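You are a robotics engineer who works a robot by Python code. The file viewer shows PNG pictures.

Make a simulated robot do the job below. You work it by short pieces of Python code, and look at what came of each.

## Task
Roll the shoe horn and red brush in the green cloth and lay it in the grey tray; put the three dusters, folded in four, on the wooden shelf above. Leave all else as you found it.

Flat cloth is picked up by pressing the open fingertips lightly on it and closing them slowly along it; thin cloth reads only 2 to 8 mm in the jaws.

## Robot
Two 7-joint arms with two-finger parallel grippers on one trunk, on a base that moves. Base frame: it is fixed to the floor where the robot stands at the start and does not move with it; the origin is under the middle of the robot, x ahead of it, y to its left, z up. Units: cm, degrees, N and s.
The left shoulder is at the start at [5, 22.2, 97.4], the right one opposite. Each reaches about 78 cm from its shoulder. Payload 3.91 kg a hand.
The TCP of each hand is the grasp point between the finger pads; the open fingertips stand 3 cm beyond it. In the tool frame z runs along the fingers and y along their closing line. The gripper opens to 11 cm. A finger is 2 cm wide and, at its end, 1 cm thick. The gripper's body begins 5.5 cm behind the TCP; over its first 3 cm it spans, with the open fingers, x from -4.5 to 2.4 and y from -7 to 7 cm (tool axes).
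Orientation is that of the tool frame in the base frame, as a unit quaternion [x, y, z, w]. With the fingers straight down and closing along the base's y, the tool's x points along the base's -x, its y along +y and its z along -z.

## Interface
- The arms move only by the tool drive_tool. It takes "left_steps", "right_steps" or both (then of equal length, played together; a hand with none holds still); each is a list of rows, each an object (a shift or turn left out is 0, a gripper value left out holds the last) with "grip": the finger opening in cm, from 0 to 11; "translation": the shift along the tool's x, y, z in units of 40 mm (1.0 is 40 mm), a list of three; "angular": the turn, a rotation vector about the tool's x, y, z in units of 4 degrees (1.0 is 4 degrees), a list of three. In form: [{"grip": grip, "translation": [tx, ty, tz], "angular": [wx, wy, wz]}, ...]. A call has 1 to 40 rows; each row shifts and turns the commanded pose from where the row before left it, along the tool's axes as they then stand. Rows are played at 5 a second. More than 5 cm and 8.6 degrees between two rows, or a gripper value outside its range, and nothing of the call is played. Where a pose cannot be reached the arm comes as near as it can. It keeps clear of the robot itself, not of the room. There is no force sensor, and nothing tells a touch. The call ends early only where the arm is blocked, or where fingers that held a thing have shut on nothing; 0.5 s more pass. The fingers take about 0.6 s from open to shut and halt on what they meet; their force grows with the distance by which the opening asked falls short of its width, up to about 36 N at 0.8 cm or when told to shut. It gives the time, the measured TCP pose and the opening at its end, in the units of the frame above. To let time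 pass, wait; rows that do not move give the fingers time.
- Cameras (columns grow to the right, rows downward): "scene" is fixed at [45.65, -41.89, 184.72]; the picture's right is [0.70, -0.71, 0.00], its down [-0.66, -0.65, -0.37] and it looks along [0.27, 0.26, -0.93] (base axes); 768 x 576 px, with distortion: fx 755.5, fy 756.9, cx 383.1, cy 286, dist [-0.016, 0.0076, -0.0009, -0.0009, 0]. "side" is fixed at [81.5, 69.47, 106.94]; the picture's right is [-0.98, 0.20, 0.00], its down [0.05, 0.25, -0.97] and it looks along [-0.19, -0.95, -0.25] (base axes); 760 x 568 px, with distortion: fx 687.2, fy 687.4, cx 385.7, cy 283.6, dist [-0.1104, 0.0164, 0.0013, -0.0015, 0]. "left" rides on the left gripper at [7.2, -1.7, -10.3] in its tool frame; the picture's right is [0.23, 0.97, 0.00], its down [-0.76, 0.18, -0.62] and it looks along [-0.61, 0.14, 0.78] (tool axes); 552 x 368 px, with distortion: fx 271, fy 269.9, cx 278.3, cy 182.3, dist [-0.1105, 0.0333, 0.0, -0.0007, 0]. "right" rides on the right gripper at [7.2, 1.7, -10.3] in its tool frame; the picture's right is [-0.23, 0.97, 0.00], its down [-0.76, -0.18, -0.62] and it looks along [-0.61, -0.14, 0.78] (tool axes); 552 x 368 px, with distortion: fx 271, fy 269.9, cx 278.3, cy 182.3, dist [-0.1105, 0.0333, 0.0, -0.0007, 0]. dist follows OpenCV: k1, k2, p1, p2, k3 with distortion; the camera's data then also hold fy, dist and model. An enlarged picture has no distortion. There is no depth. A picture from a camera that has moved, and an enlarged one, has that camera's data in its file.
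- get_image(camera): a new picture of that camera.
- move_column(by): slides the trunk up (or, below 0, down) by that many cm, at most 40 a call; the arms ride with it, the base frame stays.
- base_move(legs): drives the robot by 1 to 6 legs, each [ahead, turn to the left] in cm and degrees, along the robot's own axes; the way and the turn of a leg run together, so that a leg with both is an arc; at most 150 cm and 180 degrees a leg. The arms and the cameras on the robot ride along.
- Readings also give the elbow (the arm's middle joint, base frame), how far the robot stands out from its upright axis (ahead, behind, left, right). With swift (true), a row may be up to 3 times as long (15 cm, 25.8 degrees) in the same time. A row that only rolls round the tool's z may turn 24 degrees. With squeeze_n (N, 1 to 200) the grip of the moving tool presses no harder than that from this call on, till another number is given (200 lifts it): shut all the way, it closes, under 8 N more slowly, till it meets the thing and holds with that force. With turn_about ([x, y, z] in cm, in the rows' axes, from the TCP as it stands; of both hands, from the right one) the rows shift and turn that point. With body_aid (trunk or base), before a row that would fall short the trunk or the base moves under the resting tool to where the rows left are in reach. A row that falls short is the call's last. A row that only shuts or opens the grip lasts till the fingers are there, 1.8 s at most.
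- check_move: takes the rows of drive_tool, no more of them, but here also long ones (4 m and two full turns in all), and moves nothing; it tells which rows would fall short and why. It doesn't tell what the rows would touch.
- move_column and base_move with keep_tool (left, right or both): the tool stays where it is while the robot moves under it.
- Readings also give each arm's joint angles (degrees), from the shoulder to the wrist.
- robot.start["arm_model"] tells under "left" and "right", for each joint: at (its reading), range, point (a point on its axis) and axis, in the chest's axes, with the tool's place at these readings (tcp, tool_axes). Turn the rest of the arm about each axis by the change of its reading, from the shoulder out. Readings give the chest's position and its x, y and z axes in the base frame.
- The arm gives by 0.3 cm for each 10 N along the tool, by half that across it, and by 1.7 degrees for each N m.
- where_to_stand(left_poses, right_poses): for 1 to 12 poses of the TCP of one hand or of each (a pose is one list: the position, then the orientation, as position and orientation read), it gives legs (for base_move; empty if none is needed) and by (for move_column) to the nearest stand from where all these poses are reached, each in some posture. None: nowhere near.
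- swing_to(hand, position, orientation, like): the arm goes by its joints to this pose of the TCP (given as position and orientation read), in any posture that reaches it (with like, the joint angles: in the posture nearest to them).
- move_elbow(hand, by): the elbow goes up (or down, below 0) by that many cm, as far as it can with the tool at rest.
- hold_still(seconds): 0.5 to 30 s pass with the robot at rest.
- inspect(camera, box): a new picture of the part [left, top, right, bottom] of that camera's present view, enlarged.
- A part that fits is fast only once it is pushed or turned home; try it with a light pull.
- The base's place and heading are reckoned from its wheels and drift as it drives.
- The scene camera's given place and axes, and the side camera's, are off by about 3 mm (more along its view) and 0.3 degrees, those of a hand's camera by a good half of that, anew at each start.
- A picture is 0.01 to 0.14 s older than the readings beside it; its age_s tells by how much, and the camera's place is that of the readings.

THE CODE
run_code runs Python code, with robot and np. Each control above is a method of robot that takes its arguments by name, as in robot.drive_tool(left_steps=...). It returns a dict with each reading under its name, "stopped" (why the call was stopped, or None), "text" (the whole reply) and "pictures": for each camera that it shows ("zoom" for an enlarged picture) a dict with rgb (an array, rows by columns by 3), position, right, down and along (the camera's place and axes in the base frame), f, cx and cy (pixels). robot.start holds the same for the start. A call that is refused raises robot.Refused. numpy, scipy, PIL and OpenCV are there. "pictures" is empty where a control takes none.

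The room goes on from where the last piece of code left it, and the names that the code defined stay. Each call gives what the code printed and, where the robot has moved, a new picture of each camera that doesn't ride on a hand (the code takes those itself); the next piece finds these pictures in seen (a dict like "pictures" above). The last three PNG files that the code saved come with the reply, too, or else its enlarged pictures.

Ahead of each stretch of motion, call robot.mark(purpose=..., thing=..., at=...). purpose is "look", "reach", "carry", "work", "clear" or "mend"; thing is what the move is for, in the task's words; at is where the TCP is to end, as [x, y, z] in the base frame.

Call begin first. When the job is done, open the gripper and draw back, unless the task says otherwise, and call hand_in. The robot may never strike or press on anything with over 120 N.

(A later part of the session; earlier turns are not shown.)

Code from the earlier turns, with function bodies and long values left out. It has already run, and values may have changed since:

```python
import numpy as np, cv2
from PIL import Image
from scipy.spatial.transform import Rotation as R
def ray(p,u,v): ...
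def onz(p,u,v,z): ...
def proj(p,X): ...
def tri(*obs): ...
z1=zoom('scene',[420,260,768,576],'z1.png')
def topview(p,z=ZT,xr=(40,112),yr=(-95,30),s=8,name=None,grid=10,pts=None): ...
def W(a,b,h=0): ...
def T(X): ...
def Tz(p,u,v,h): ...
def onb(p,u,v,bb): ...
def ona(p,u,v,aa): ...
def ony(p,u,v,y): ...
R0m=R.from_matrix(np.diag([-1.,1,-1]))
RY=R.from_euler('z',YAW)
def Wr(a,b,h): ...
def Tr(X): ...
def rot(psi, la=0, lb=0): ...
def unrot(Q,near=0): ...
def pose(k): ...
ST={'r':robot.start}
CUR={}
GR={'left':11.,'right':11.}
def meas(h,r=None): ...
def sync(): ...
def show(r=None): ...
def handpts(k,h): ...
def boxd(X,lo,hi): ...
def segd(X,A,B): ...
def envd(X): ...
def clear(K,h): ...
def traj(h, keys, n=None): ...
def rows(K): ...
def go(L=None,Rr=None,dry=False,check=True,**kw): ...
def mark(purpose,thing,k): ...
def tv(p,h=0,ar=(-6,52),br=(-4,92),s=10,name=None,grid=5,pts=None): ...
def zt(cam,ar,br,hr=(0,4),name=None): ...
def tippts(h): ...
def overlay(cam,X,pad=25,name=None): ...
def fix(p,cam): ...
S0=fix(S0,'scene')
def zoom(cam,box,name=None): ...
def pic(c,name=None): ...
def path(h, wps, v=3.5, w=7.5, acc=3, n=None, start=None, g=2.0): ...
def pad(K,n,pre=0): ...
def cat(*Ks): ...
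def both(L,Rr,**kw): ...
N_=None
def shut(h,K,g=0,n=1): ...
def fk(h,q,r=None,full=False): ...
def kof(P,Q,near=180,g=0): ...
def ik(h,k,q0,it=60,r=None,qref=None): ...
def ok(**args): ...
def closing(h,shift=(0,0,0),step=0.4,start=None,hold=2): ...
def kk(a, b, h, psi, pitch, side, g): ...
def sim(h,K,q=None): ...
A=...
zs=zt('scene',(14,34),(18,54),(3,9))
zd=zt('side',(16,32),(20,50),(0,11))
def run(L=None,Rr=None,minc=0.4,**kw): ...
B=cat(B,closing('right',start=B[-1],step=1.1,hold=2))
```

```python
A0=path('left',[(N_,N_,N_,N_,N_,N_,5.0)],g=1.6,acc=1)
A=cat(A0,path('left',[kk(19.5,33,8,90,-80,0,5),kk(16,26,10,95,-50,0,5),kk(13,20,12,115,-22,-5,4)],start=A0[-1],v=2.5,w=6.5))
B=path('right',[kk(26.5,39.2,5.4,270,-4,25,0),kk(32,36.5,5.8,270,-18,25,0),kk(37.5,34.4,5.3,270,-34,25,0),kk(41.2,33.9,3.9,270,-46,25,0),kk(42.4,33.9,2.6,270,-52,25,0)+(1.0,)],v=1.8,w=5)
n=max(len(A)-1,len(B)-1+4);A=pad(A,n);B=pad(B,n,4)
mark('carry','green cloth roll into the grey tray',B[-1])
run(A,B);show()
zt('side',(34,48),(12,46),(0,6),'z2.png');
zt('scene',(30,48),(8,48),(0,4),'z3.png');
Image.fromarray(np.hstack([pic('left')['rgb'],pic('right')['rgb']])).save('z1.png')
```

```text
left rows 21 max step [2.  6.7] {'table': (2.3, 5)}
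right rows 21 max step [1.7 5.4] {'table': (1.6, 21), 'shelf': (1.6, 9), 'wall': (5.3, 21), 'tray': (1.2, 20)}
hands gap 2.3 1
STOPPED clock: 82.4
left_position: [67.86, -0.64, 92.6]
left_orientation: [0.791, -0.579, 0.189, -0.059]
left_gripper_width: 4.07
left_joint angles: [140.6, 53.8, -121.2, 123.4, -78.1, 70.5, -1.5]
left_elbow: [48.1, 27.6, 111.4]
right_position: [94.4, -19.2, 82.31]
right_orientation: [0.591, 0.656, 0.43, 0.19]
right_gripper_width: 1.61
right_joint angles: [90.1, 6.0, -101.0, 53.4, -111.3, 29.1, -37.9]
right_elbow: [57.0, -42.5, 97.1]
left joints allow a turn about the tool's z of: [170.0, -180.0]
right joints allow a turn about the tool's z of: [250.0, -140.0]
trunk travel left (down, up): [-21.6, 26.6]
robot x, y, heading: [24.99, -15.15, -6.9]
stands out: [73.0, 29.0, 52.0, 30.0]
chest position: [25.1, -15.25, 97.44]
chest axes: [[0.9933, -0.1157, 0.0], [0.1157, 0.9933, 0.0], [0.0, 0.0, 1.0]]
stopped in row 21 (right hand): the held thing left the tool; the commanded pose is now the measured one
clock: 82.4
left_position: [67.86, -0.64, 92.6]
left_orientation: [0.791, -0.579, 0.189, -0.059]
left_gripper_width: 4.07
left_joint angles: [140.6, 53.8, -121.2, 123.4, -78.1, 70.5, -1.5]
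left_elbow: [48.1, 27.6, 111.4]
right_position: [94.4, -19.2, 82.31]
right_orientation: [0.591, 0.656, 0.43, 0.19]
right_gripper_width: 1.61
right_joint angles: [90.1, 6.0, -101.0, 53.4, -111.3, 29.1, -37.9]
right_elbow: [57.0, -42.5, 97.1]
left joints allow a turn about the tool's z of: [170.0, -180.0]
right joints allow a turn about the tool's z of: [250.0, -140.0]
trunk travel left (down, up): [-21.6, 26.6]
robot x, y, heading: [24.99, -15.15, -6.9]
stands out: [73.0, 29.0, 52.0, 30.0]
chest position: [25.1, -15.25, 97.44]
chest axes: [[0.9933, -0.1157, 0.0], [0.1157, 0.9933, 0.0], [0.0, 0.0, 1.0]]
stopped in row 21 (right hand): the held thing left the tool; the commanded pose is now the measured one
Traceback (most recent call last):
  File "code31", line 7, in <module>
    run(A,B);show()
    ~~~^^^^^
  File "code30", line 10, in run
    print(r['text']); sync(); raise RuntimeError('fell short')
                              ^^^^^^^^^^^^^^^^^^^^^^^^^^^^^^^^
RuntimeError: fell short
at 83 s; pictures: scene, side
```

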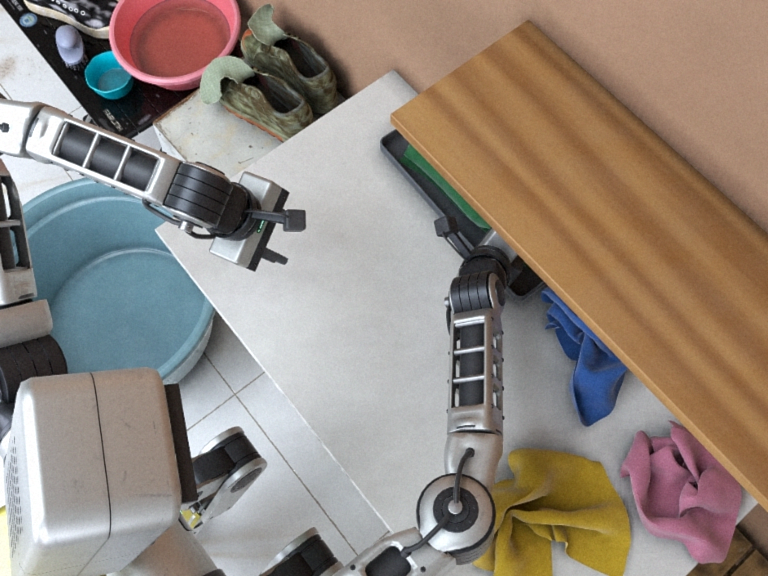

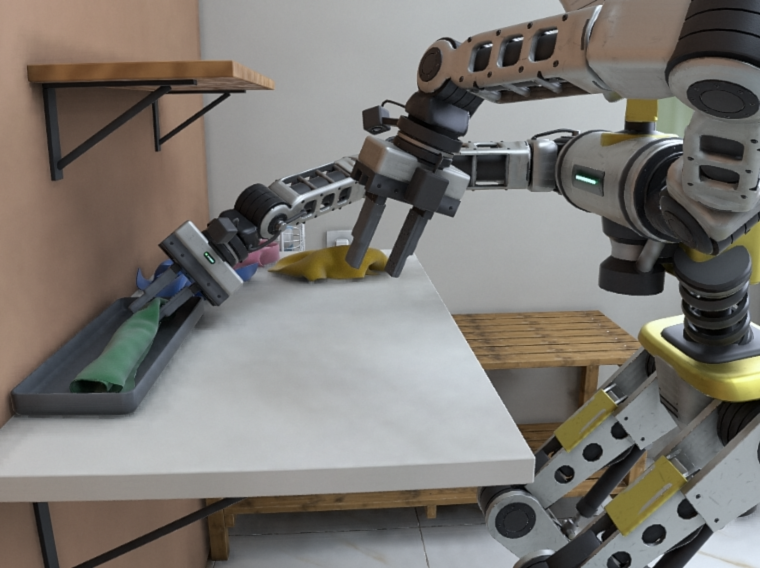

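```python
show()
zd=zt('side',(34,49),(11,46),(0,6),'z2.png');
zs=zt('scene',(30,48),(8,48),(0,4),'z3.png');
Image.fromarray(np.hstack([pic('left')['rgb'],pic('right')['rgb']])).save('z1.png')
D=pic('side');S=pic('scene')
print([Tz(D,*q,2.1) for q in [(12,393),(134,391)]],Tz(S,381,140,2.1),Tz(S,522,297,2.1))
```

```text
left tip [ 12.92  20.08  11.84 114.09 -22.31  -4.89   4.07] j [140.6, 53.8, -121.2, 123.4, -78.1, 70.5, -1.5] elb [-11.05  -5.99  33.4 ]
right tip [ 42.39  34.     2.64 282.47 -48.23  28.58   1.61] j [90.1, 6.0, -101.0, 53.4, -111.3, 29.1, -37.9] elb [ 5.73 62.65 19.1 ]
clock 82.4 stopped stopped in row 21 (right hand): the held thing left the tool; the commanded pose is now the measured one chest [-29.05  39.19  19.44]
[array([49.11, 12.17,  2.1 ]), array([36.93, 12.08,  2.1 ])] [37.05 10.49  2.1 ] [36.17 44.8   2.1 ]
at 83 s; pictures: z2.png, z3.png, z1.png
```

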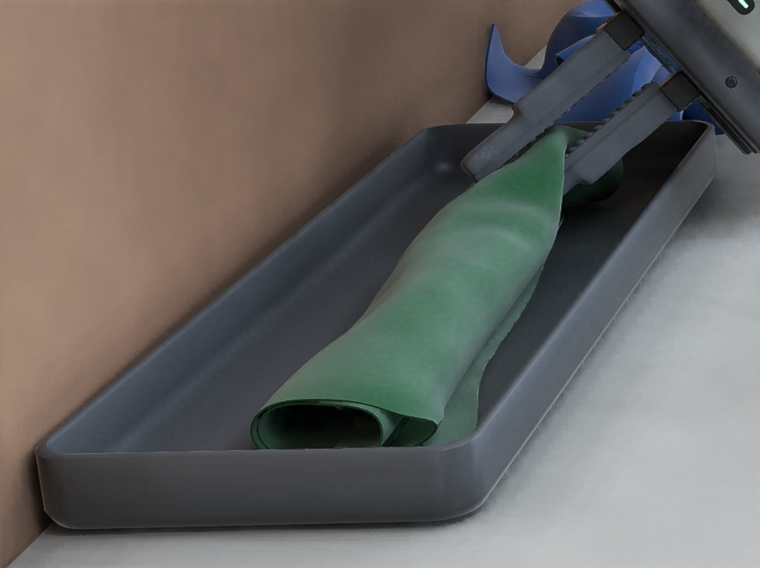

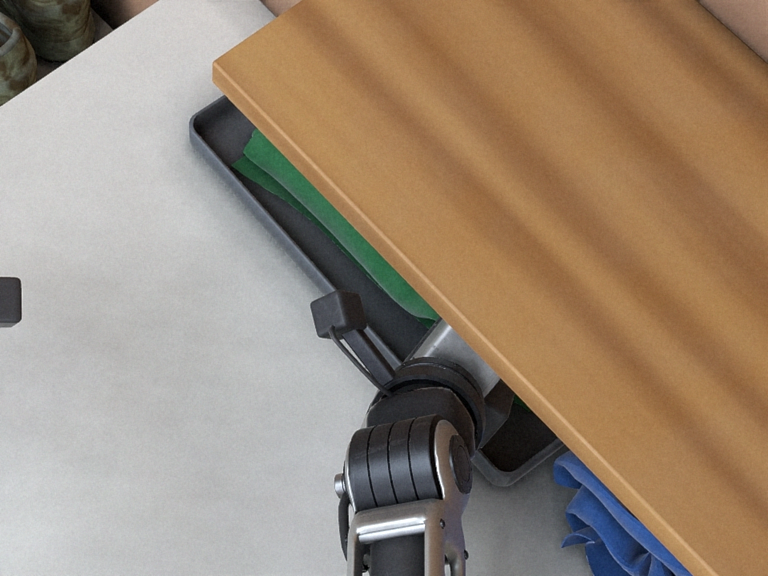

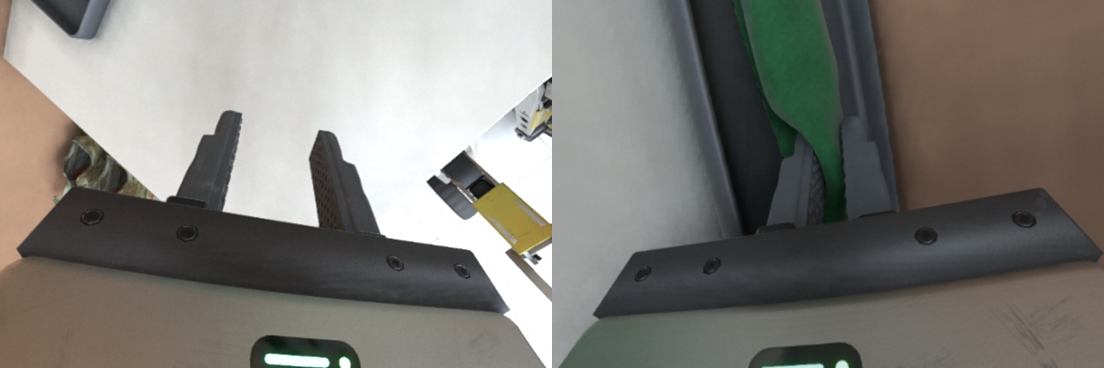

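```python
GR['right']=0; sync(); k=CUR['right'].copy(); z=T(W(0,0,0)+pose(k)[1].apply([0,0,1.]))
print(k,z)
k0=k.copy();k0[6]=1.6
k1=k.copy();k1[6]=3.3;k1[2]+=0.3
k2=k1.copy();k2[:3]-=z*3.5
k3=k2.copy();k3[:3]-=z*4;k3[2]+=0.5
B=cat(path('right',[tuple(k1)],start=k0,g=0.7,acc=1),path('right',[tuple(k2)+(1.0,),tuple(k3)+(2.0,),(26,46,9,262,-38,20,3.3),(21,55,11,225,-30,8,3.5)],start=k1,v=2.8,w=6.5))
mark('clear','green cloth roll',B[-1])
run(None,B);show()
zd=zt('side',(34,49),(11,46),(0,6),'z2.png');
zs=zt('scene',(30,48),(8,48),(0,4),'z3.png');
Image.fromarray(np.hstack([pic('left')['rgb'],pic('right')['rgb']])).save('z1.png')
```

```text
[ 42.39  34.     2.64 282.47 -48.23  28.58   0.  ] [ 0.71 -0.42 -0.56]
right rows 24 max step [3.1 6.4] {'table': (0.6, 4), 'wall': (4.2, 4), 'tray': (1.2, 0)}
left tip [ 12.92  20.09  11.84 114.09 -22.31  -4.89   4.07] j [140.6, 53.7, -121.2, 123.5, -78.2, 70.4, -1.5] elb [-11.05  -5.99  33.5 ]
right tip [ 21.02  55.02  10.96 224.91 -30.1    8.06   3.3 ] j [111.0, 49.3, -95.1, 112.7, -96.9, 74.2, 20.8] elb [-4.56 82.75 26.8 ]
clock 88.0 stopped None chest [-29.05  39.19  19.48]
at 88 s; pictures: scene, side, z2.png, z3.png, z1.png
```

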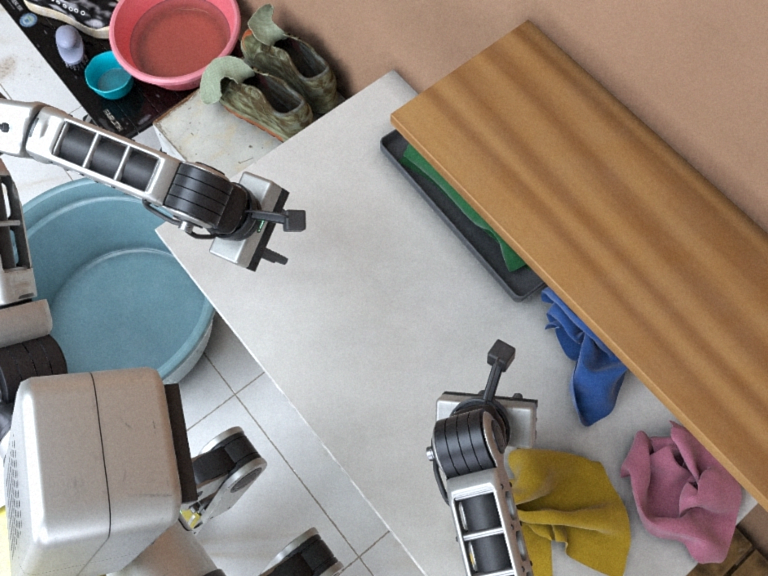

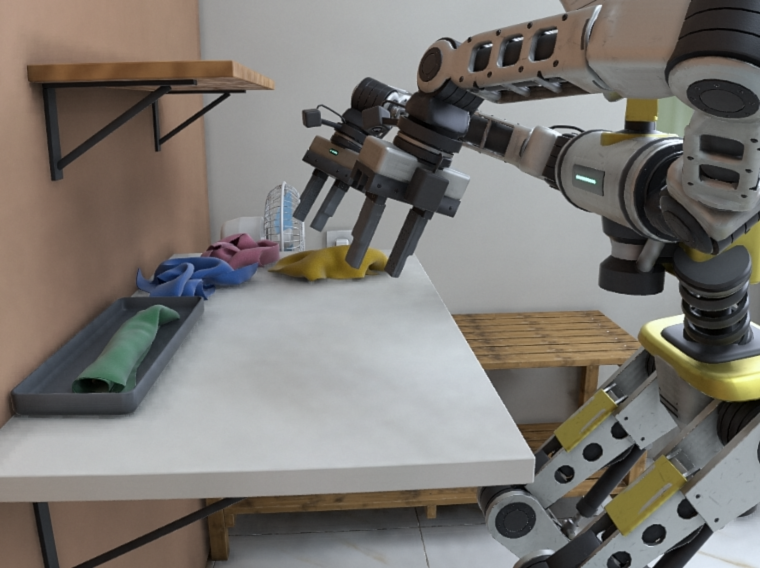

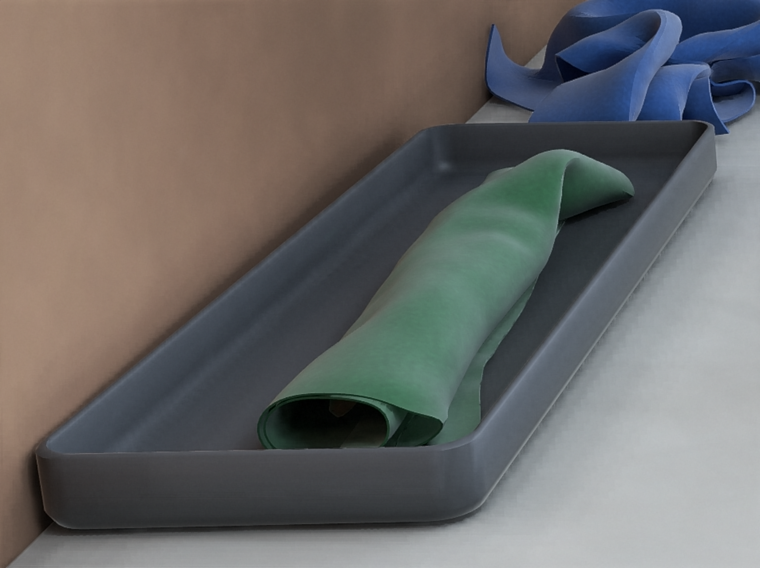

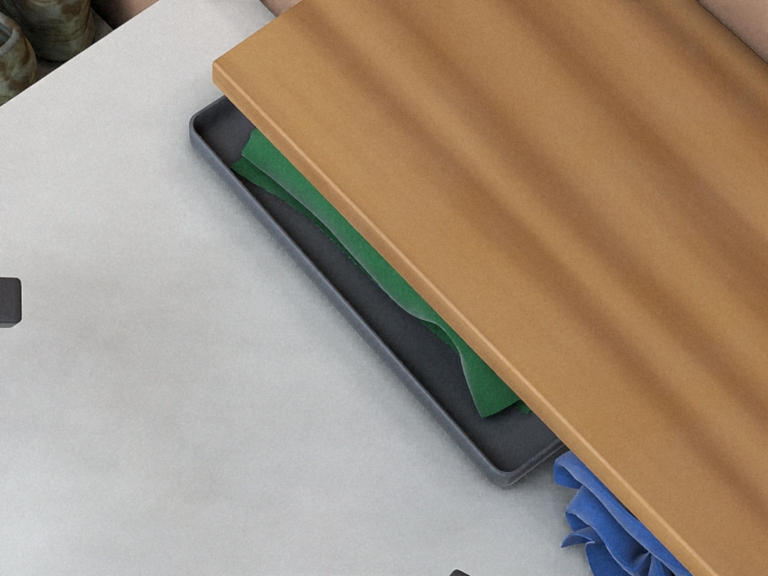

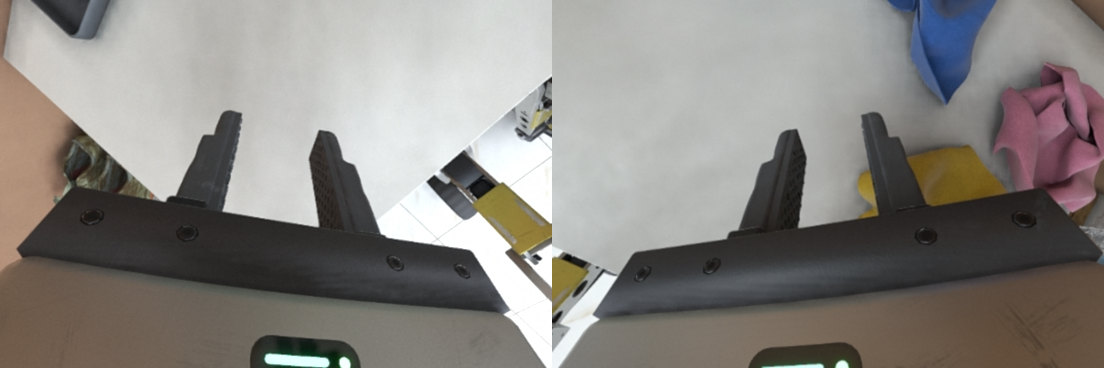

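```python
zy=zoom('scene',[460,430,655,576],'z1.png')
zp=zoom('scene',[590,400,768,576],'z2.png')
zb=zoom('scene',[500,275,690,435],'z3.png')
```

```text
at 88 s; pictures: z1.png, z2.png, z3.png
```

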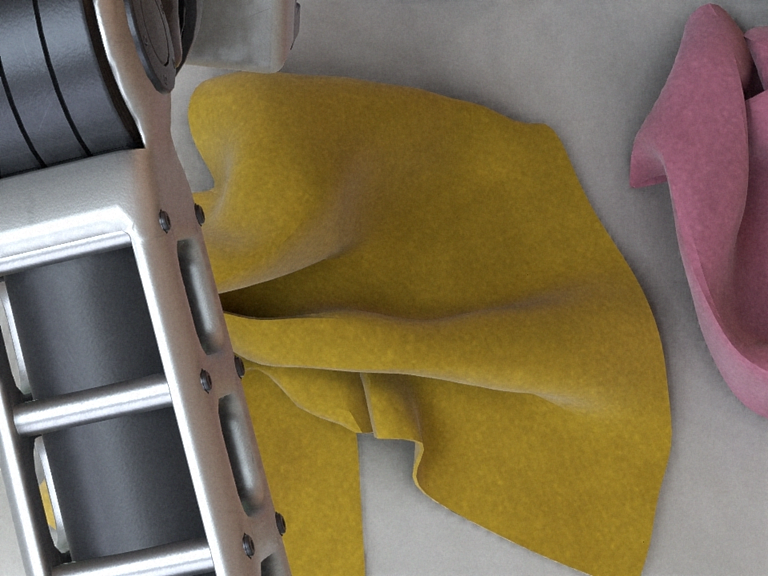

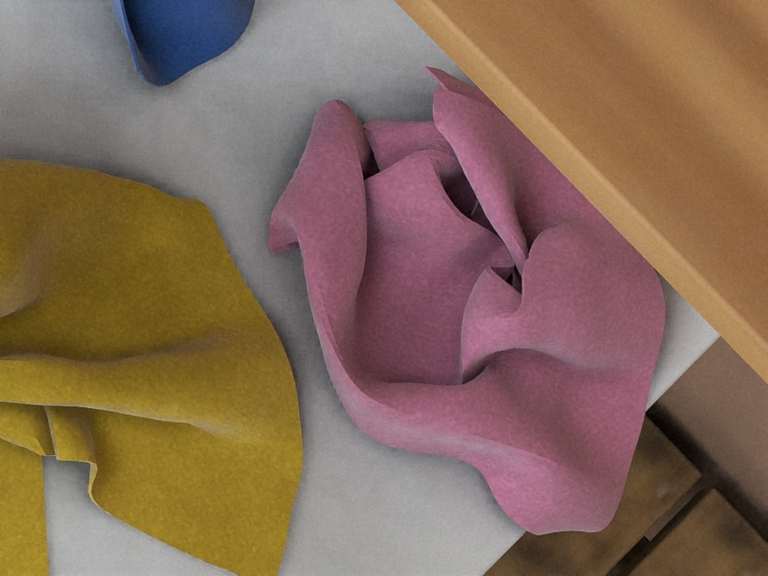

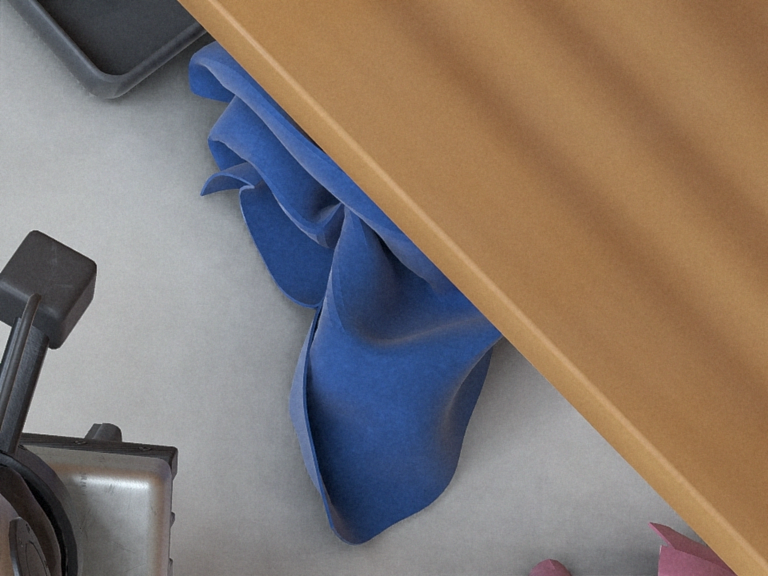

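```python
tv(z1 if False else S0,0.5,(0,36),(55,90),24,'z1.png',grid=2)
zd=zoom('side',[262,232,402,292],'z2.png')
zr=zoom('right',[290,0,552,230],'z3.png')
```

```text
at 88 s; pictures: z1.png, z2.png, z3.png
```

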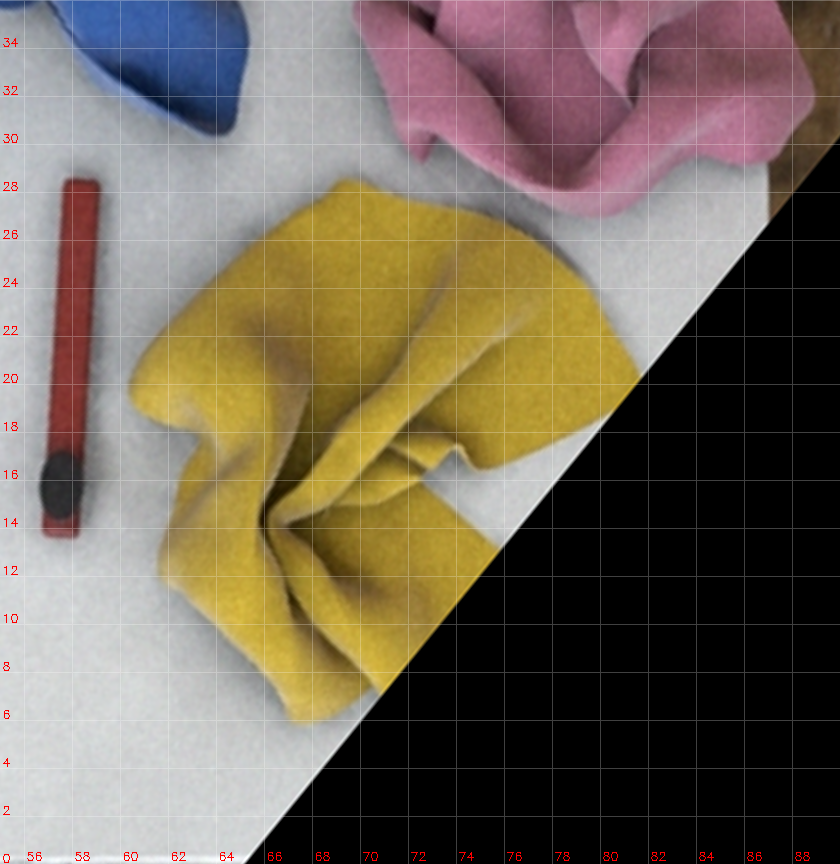

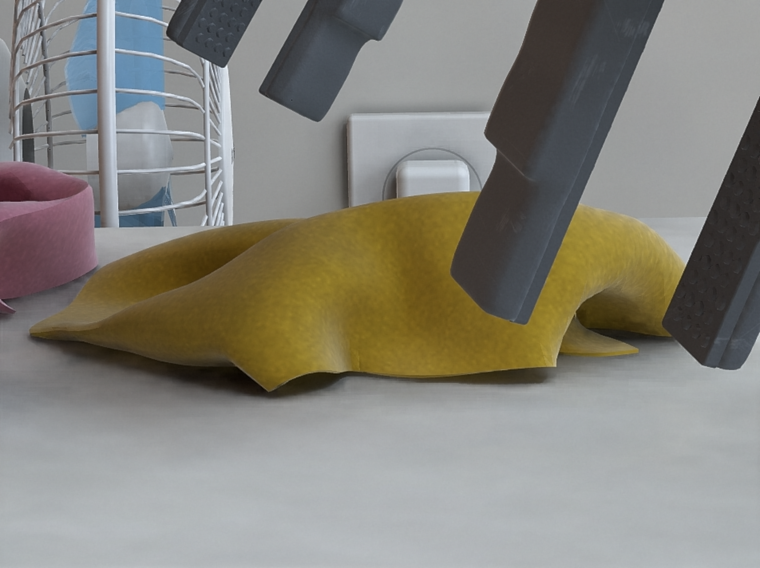

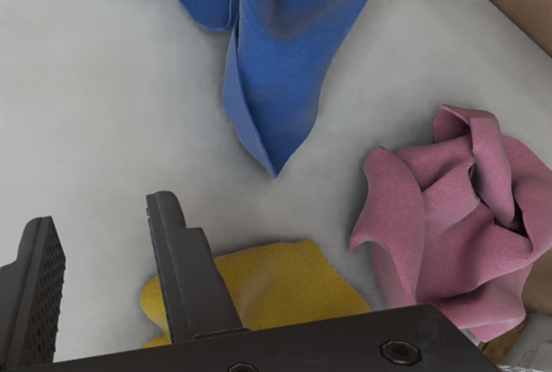

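```python
print('C2',Tz(zd,270,390,0.1),'apex',Tz(zd,30,334,0.2),Tz(zd,555,367,0.1),Tz(zd,350,372,0.1))
def kq(a,b,h,psi,side,pitch,yaw,g):
    Q=RY*R.from_euler('z',yaw,degrees=True)*R.from_euler('y',pitch,degrees=True)*R.from_euler('x',side,degrees=True)*R.from_euler('z',psi,degrees=True)*R0m
    return (a,b,h,*unrot(Q,psi+yaw),g)
A=path('left',[kq(16,42,11,90,-22,-5,35,3.2),kq(20.2,59,7,90,-22,0,41,3.2),kq(20.5,60.8,5,90,-22,0,41,3.2)])
B=path('right',[kq(19.5,70,10,270,22,-5,-48,3.2),kq(19.5,80.5,4,270,20,0,-52,3.2)])
n=max(len(A),len(B))-1;A=pad(A,n);B=pad(B,n)
mark('reach','yellow duster: two neighbouring corners',B[-1])
run(A,B);show()
pl=pic('left');pr=pic('right')
Image.fromarray(np.hstack([pl['rgb'],pr['rgb']])).save('z1.png')
Image.fromarray(np.hstack([tv(pl,1,(12,32),(54,74),28,grid=2),tv(pr,0.2,(12,32),(68,88),28,grid=2)])).save('z2.png')
zd=zoom('side',[262,232,402,292],'z3.png')
```

```text
C2 [20.59 61.62  0.1 ] apex [28.63 69.31  0.2 ] [11.58 63.82  0.1 ] [18.1  63.71  0.1 ]
left rows 16 max step [3.5 2.9] {'table': (4.6, 16)}
right rows 16 max step [3.4 2.7] {'table': (3.7, 16)}
hands gap 13.2 16
left tip [ 20.55  60.82   5.06 130.97 -14.36 -16.85   3.17] j [109.9, -20.2, -109.8, 50.9, -65.4, 61.4, 18.9] elb [ 1.8  29.08 28.2 ]
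right tip [ 19.6   80.51   3.98 218.21 -15.82  12.11   3.3 ] j [103.4, 74.8, -97.1, 88.2, -78.5, 77.9, -25.4] elb [-14.64  89.63  21.5 ]
clock 91.6 stopped None chest [-29.05  39.18  19.51]
at 92 s; pictures: scene, side, z1.png, z2.png, z3.png
```

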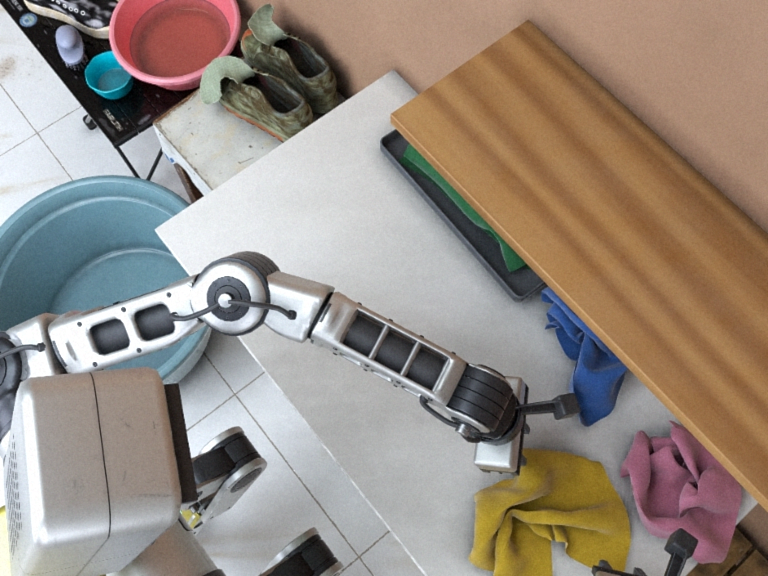

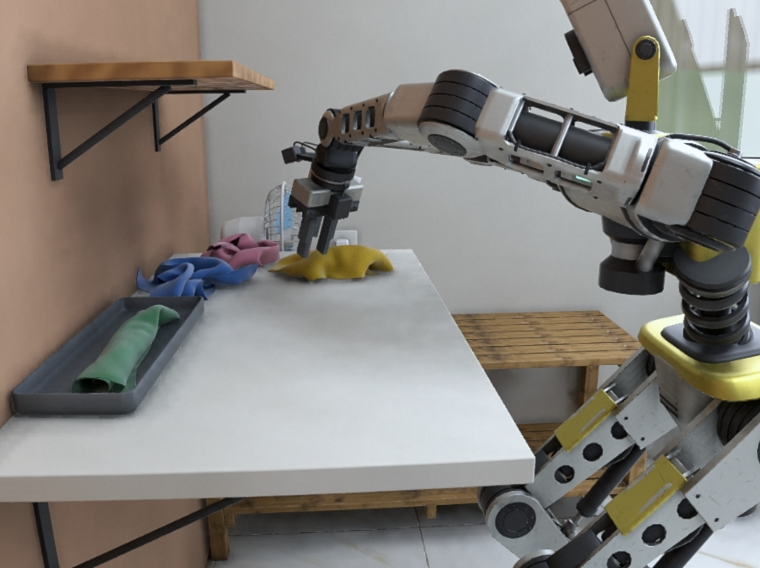

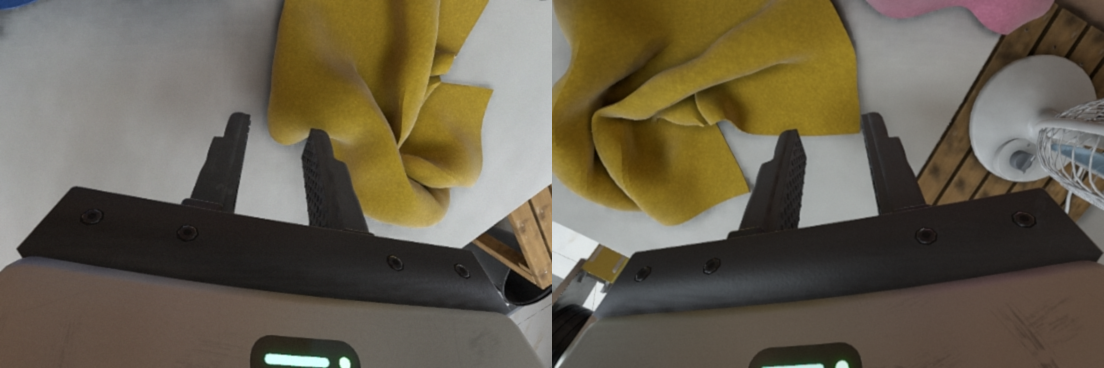

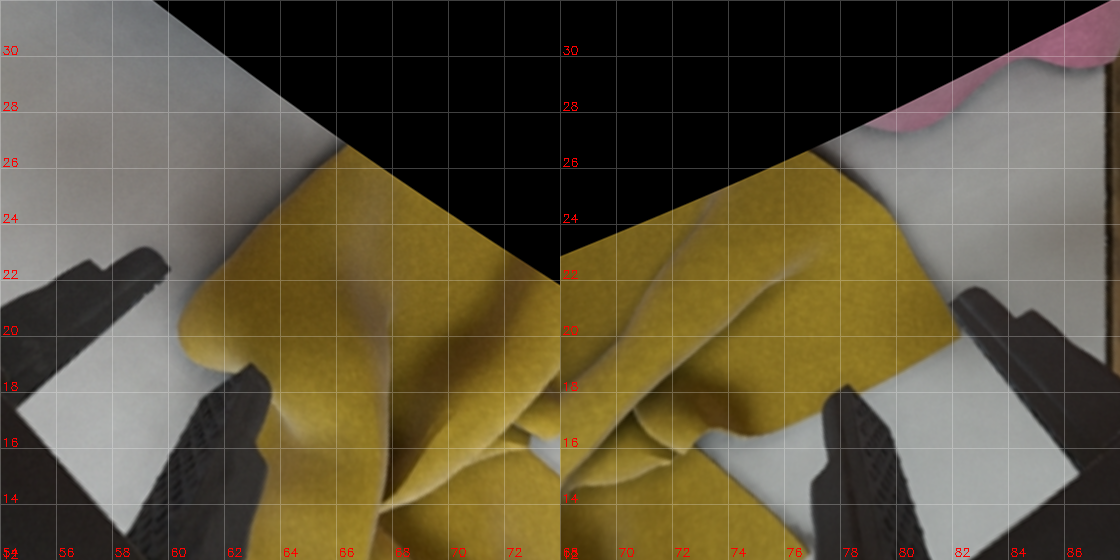

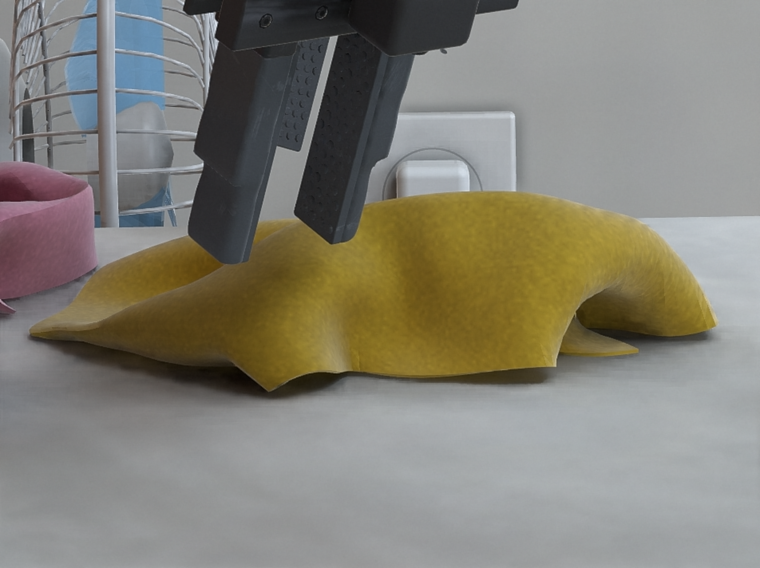

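```python
def pinch(h,k,hc=0.0,shift=(0,0,0),pre=(),v=3.0):
    k=list(k); k1=k.copy();k1[2]=hc+0.9;k2=k.copy();k2[2]=hc
    K=path(h,list(pre)+[tuple(k1)+(1.6,),tuple(k2)+(0.5,)],acc=2,v=v)
    return cat(pad(K,len(K)),closing(h,shift,start=K[-1],hold=2))
B=pinch('right',(20.65,80.15,0,163,0,0,2.7),pre=[(20.5,80.2,2.5,170,-2,1.5,2.7)])
A=path('left',[kq(17,48,9,90,-30,0,30,4),kq(11,28,12,90,-55,0,5,4.5)],v=2.5,w=5)
n=max(len(A),len(B))-1
mark('reach','yellow duster: corner',B[-1])
run(pad(A,n),pad(B,n),squeeze_n=16);show()
pr=pic('right','z1.png')
```

```text
left rows 22 max step [2.4 4.5] {'table': (4.6, 0)}
right rows 22 max step [1.5 7.8] {'table': (0.0, 11), 'shelf': (5.3, 8)}
hands gap 13.2 0
left tip [ 11.01  27.97  12.02  94.77  -4.72 -54.7    4.49] j [101.9, 68.1, -93.5, 115.6, -44.5, 53.1, -49.1] elb [-11.19  -9.9   22.  ]
right tip [ 20.77  80.18   0.18 162.85  -0.15   0.33   0.  ] j [102.6, 59.1, -104.1, 75.5, -82.7, 88.3, 32.4] elb [-7.51 86.   22.7 ]
clock 96.8 stopped None chest [-29.07  39.16  19.44]
at 97 s; pictures: scene, side, z1.png
```

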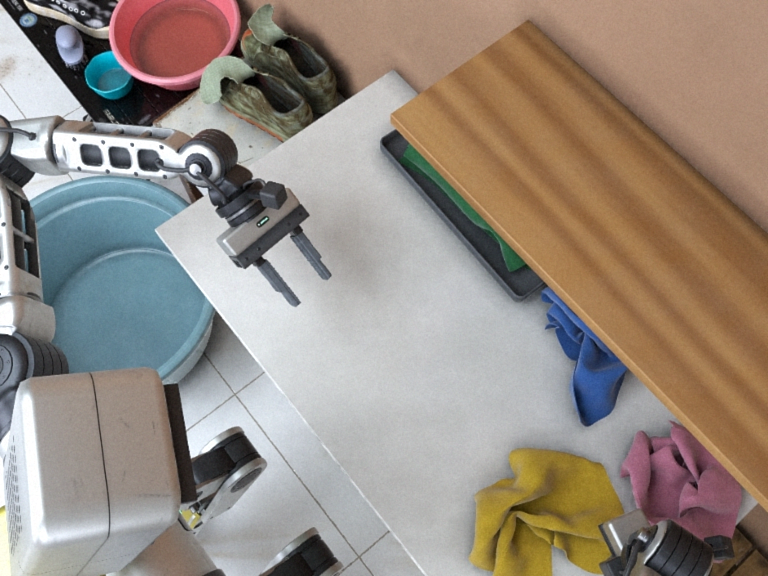

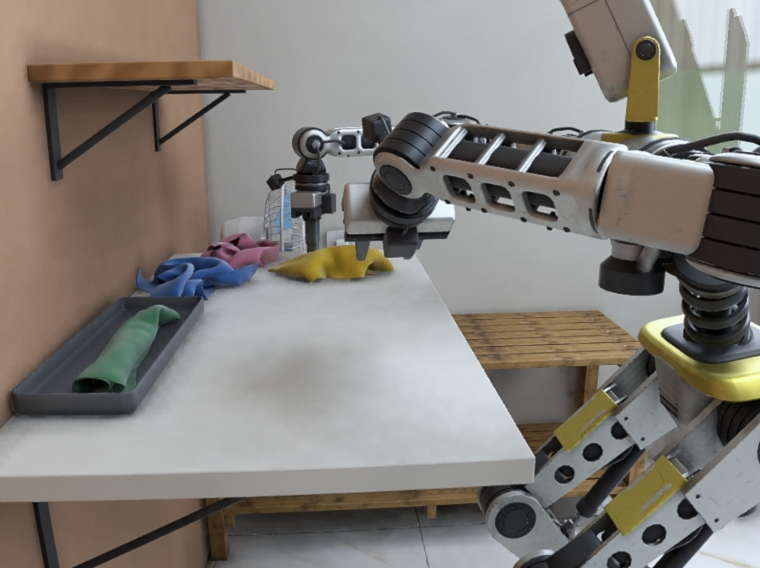

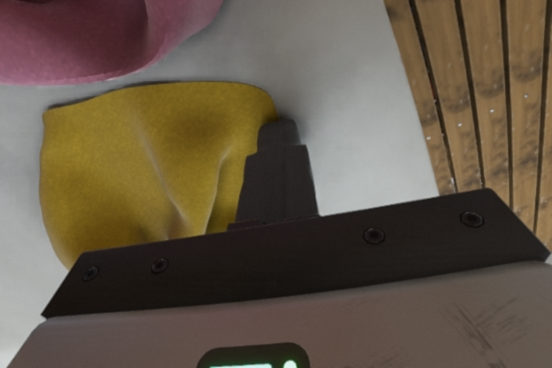

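```python
zr=zoom('right',[210,60,350,170]); im=np.clip((zr['rgb']/255.)**0.6*300,0,255).astype(np.uint8); Image.fromarray(im).save('z1.png')
tv(pr,0.2,(14,30),(70,88),36,'z2.png',grid=2)
zs=zoom('scene',[540,450,700,576],'z3.png')
```

```text
at 97 s; pictures: z1.png, z2.png, z3.png
```

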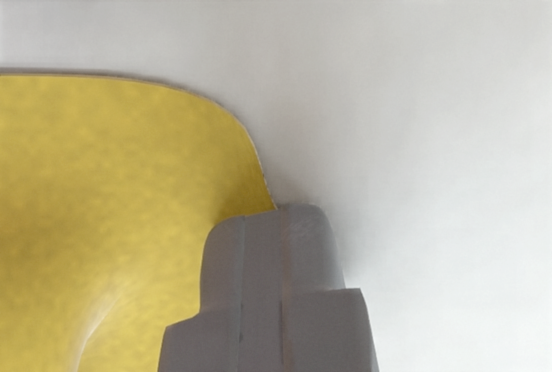

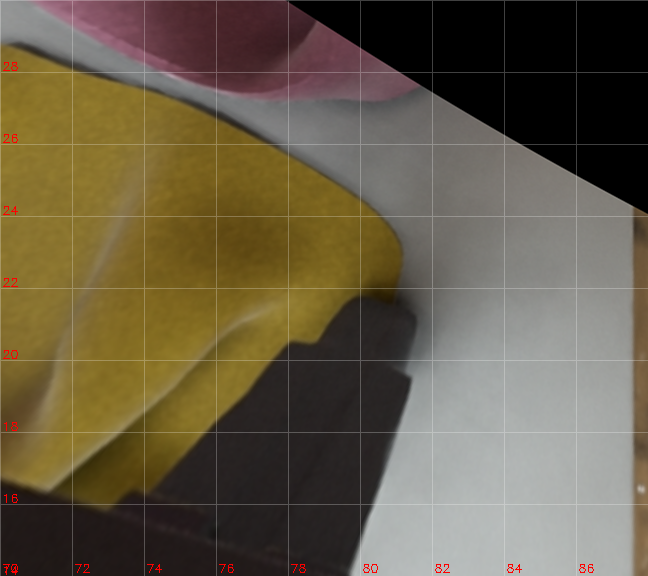

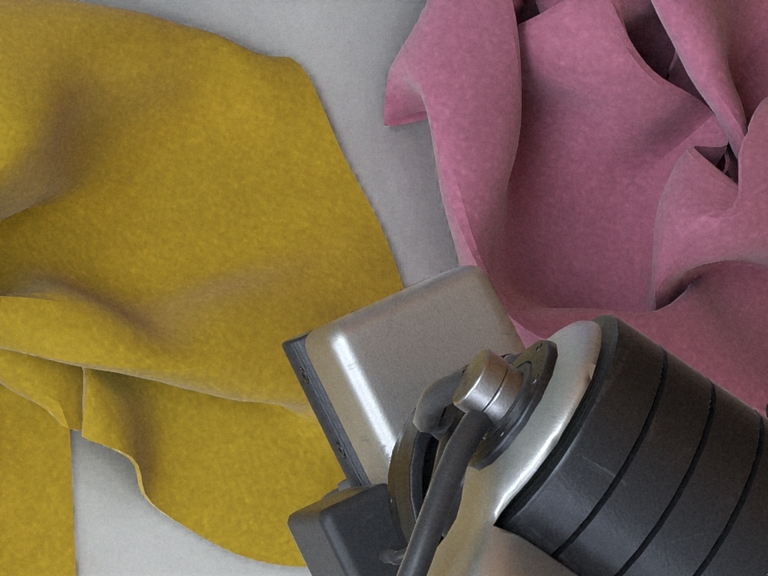

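```python
B=path('right',[(20.4,79.8,3.0,164,-2,0,0)],v=1.2,acc=1.5)
run(None,B);show()
pr=pic('right'); Image.fromarray(np.clip((pr['rgb']/255.)**0.7*280,0,255).astype(np.uint8)).save('z1.png')
tv(pr,0.2,(14,30),(70,88),36,'z2.png',grid=2)
zs=zoom('scene',[540,450,700,576],'z3.png')
```

```text
right rows 5 max step [0.9 0.6] {'table': (0.0, 0), 'shelf': (4.9, 5)}
left tip [ 11.03  27.97  12.02  94.77  -4.72 -54.7    4.49] j [101.9, 68.1, -93.5, 115.6, -44.5, 53.1, -49.1] elb [-11.19  -9.9   22.  ]
right tip [ 20.42  79.85   3.02 163.77  -1.86   0.19   0.  ] j [105.7, 60.6, -102.5, 78.5, -83.1, 90.9, 33.2] elb [-8.37 86.4  23.4 ]
clock 98.2 stopped None chest [-29.05  39.18  19.44]
at 98 s; pictures: scene, side, z1.png, z2.png, z3.png
```

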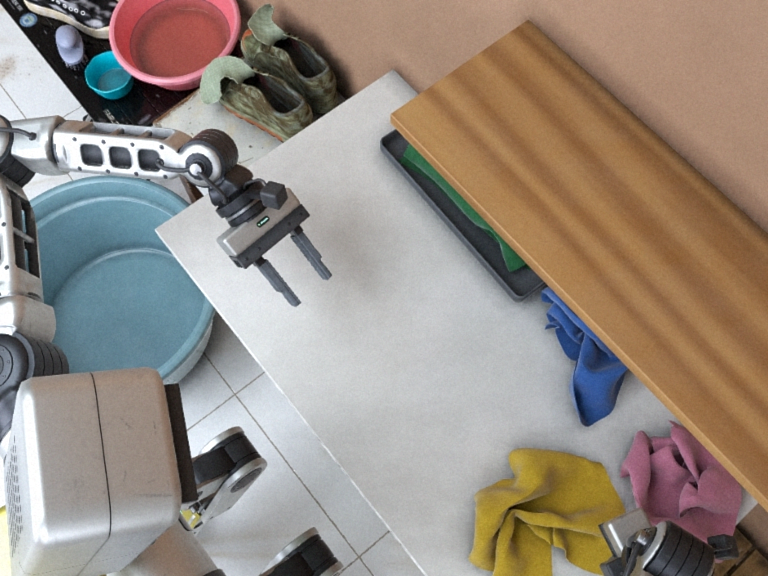

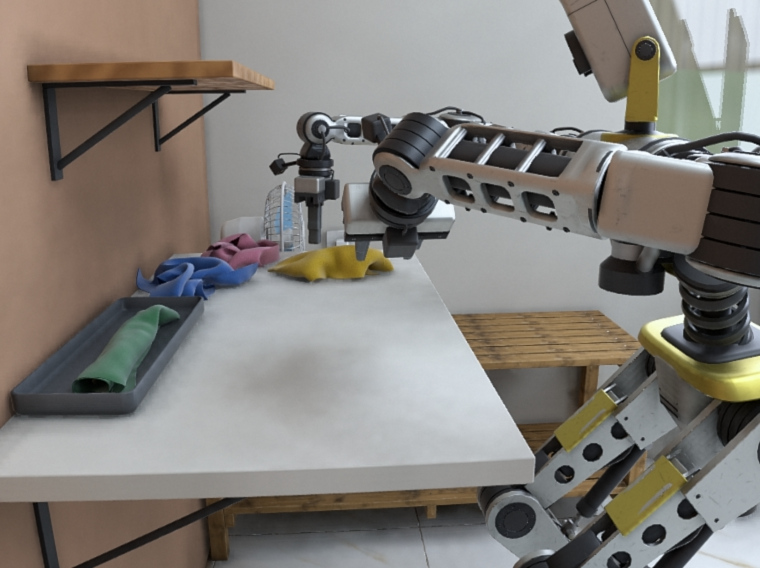

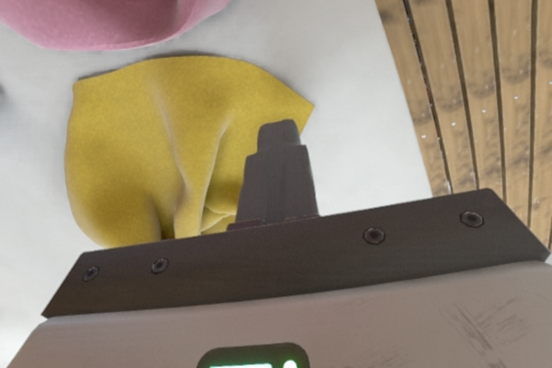

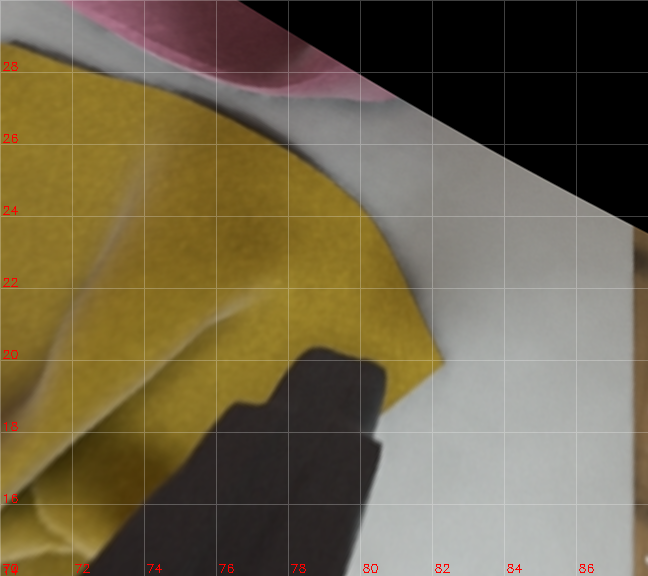

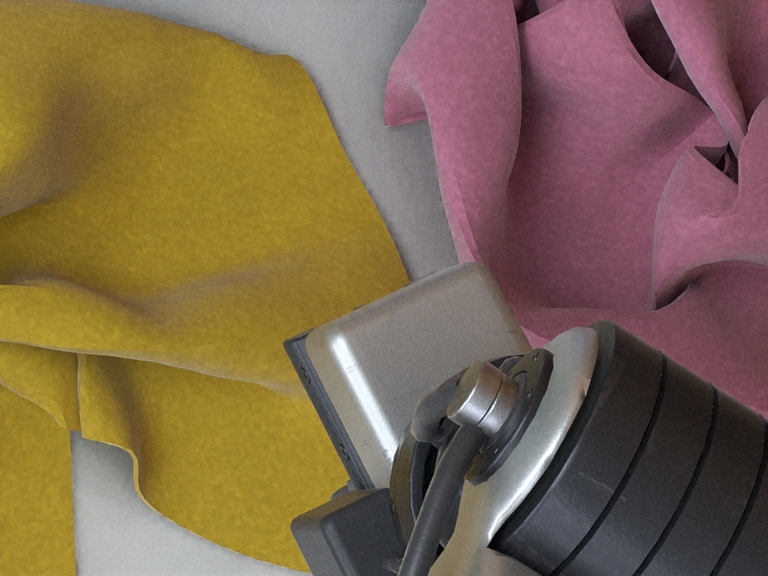

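```python
B=pinch('right',(19.9,79.1,0,206,0,0,4.4),hc=-0.05,pre=[(20,79.2,2.3,198,0,0,4.4)])
mark('mend','yellow duster: pinch the corner again',B[-1])
run(None,B);show()
pr=pic('right'); Image.fromarray(np.clip((pr['rgb']/255.)**0.7*280,0,255).astype(np.uint8)).save('z1.png')
```

```text
right rows 24 max step [1.4 7.2] {'table': (-0.0, 24), 'shelf': (4.8, 3)}
left tip [ 11.02  27.97  12.02  94.77  -4.72 -54.7    4.49] j [101.9, 68.1, -93.5, 115.6, -44.5, 53.2, -49.0] elb [-11.19  -9.9   21.9 ]
right tip [ 19.96  79.07   0.17 206.2   -0.17  -0.19   0.26] j [102.8, 60.3, -103.7, 79.8, -83.5, 88.5, -7.6] elb [-8.07 86.37 22.6 ]
clock 104.3 stopped None chest [-29.06  39.17  19.38]
at 104 s; pictures: scene, side, z1.png
```

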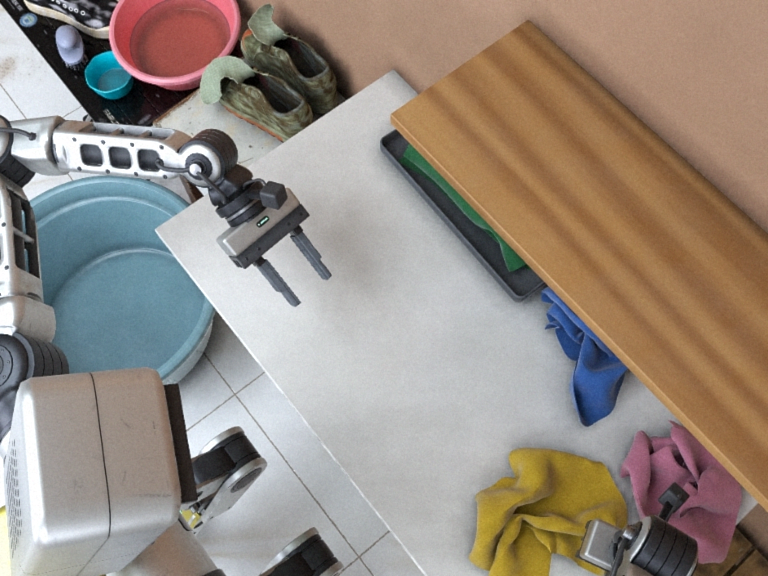

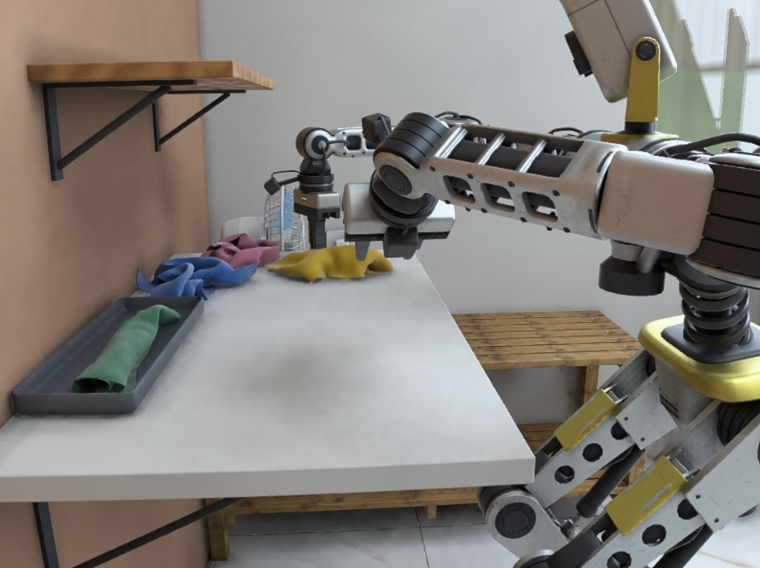

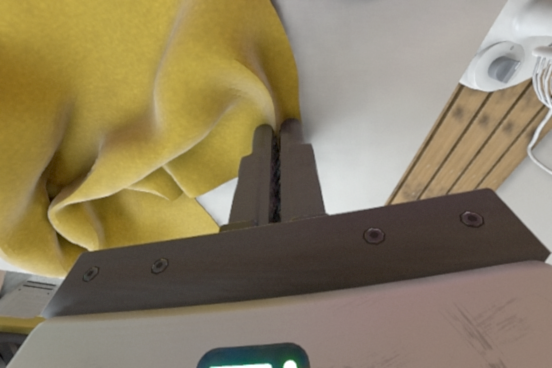

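```python
B=path('right',[(19,77.5,4,210,-3,0,0,2),kq(16.5,66,15,270,15,0,-30,0),kq(15,52,23,270,35,0,0,0)],v=3.0,w=6)
A=path('left',[kq(4,27,9,90,-80,0,0,4.5)],n=len(B)-1)
mark('carry','yellow duster: lift it by the corner',kq(15,52,38,270,35,0,0,0))
run(A,B)
def column(by,**kw):
    r=robot.move_column(by=by,**kw); ST['r']=r; sync()
    if r['stopped']: print(r['text'])
column(15);show()
zd=zt('side',(2,28),(45,55),(0,42),'z1.png');
zs=zt('scene',(4,26),(38,64),(0,38),'z2.png');
Image.fromarray(np.hstack([pic('left')['rgb'],pic('right')['rgb']])).save('z3.png')
```

```text
left rows 18 max step [0.5 1.7] {}
right rows 18 max step [2.9 6.6] {'table': (-0.0, 0), 'shelf': (5.2, 9)}
hands gap 28.4 18
left tip [  4.02  27.03  23.94  90.15  -0.15 -79.95   4.49] j [82.9, 82.6, -96.5, 124.1, -12.4, 46.6, -95.0] elb [-18.2  -12.22  33.4 ]
right tip [ 15.04  52.04  37.93 269.87   0.14  35.11   0.26] j [112.4, 46.8, -80.6, 88.0, -50.5, 89.2, -38.6] elb [-4.17 81.8  42.9 ]
clock 110.8 stopped None chest [-29.04  39.18  34.33]
at 112 s; pictures: scene, side, z1.png, z2.png, z3.png
```

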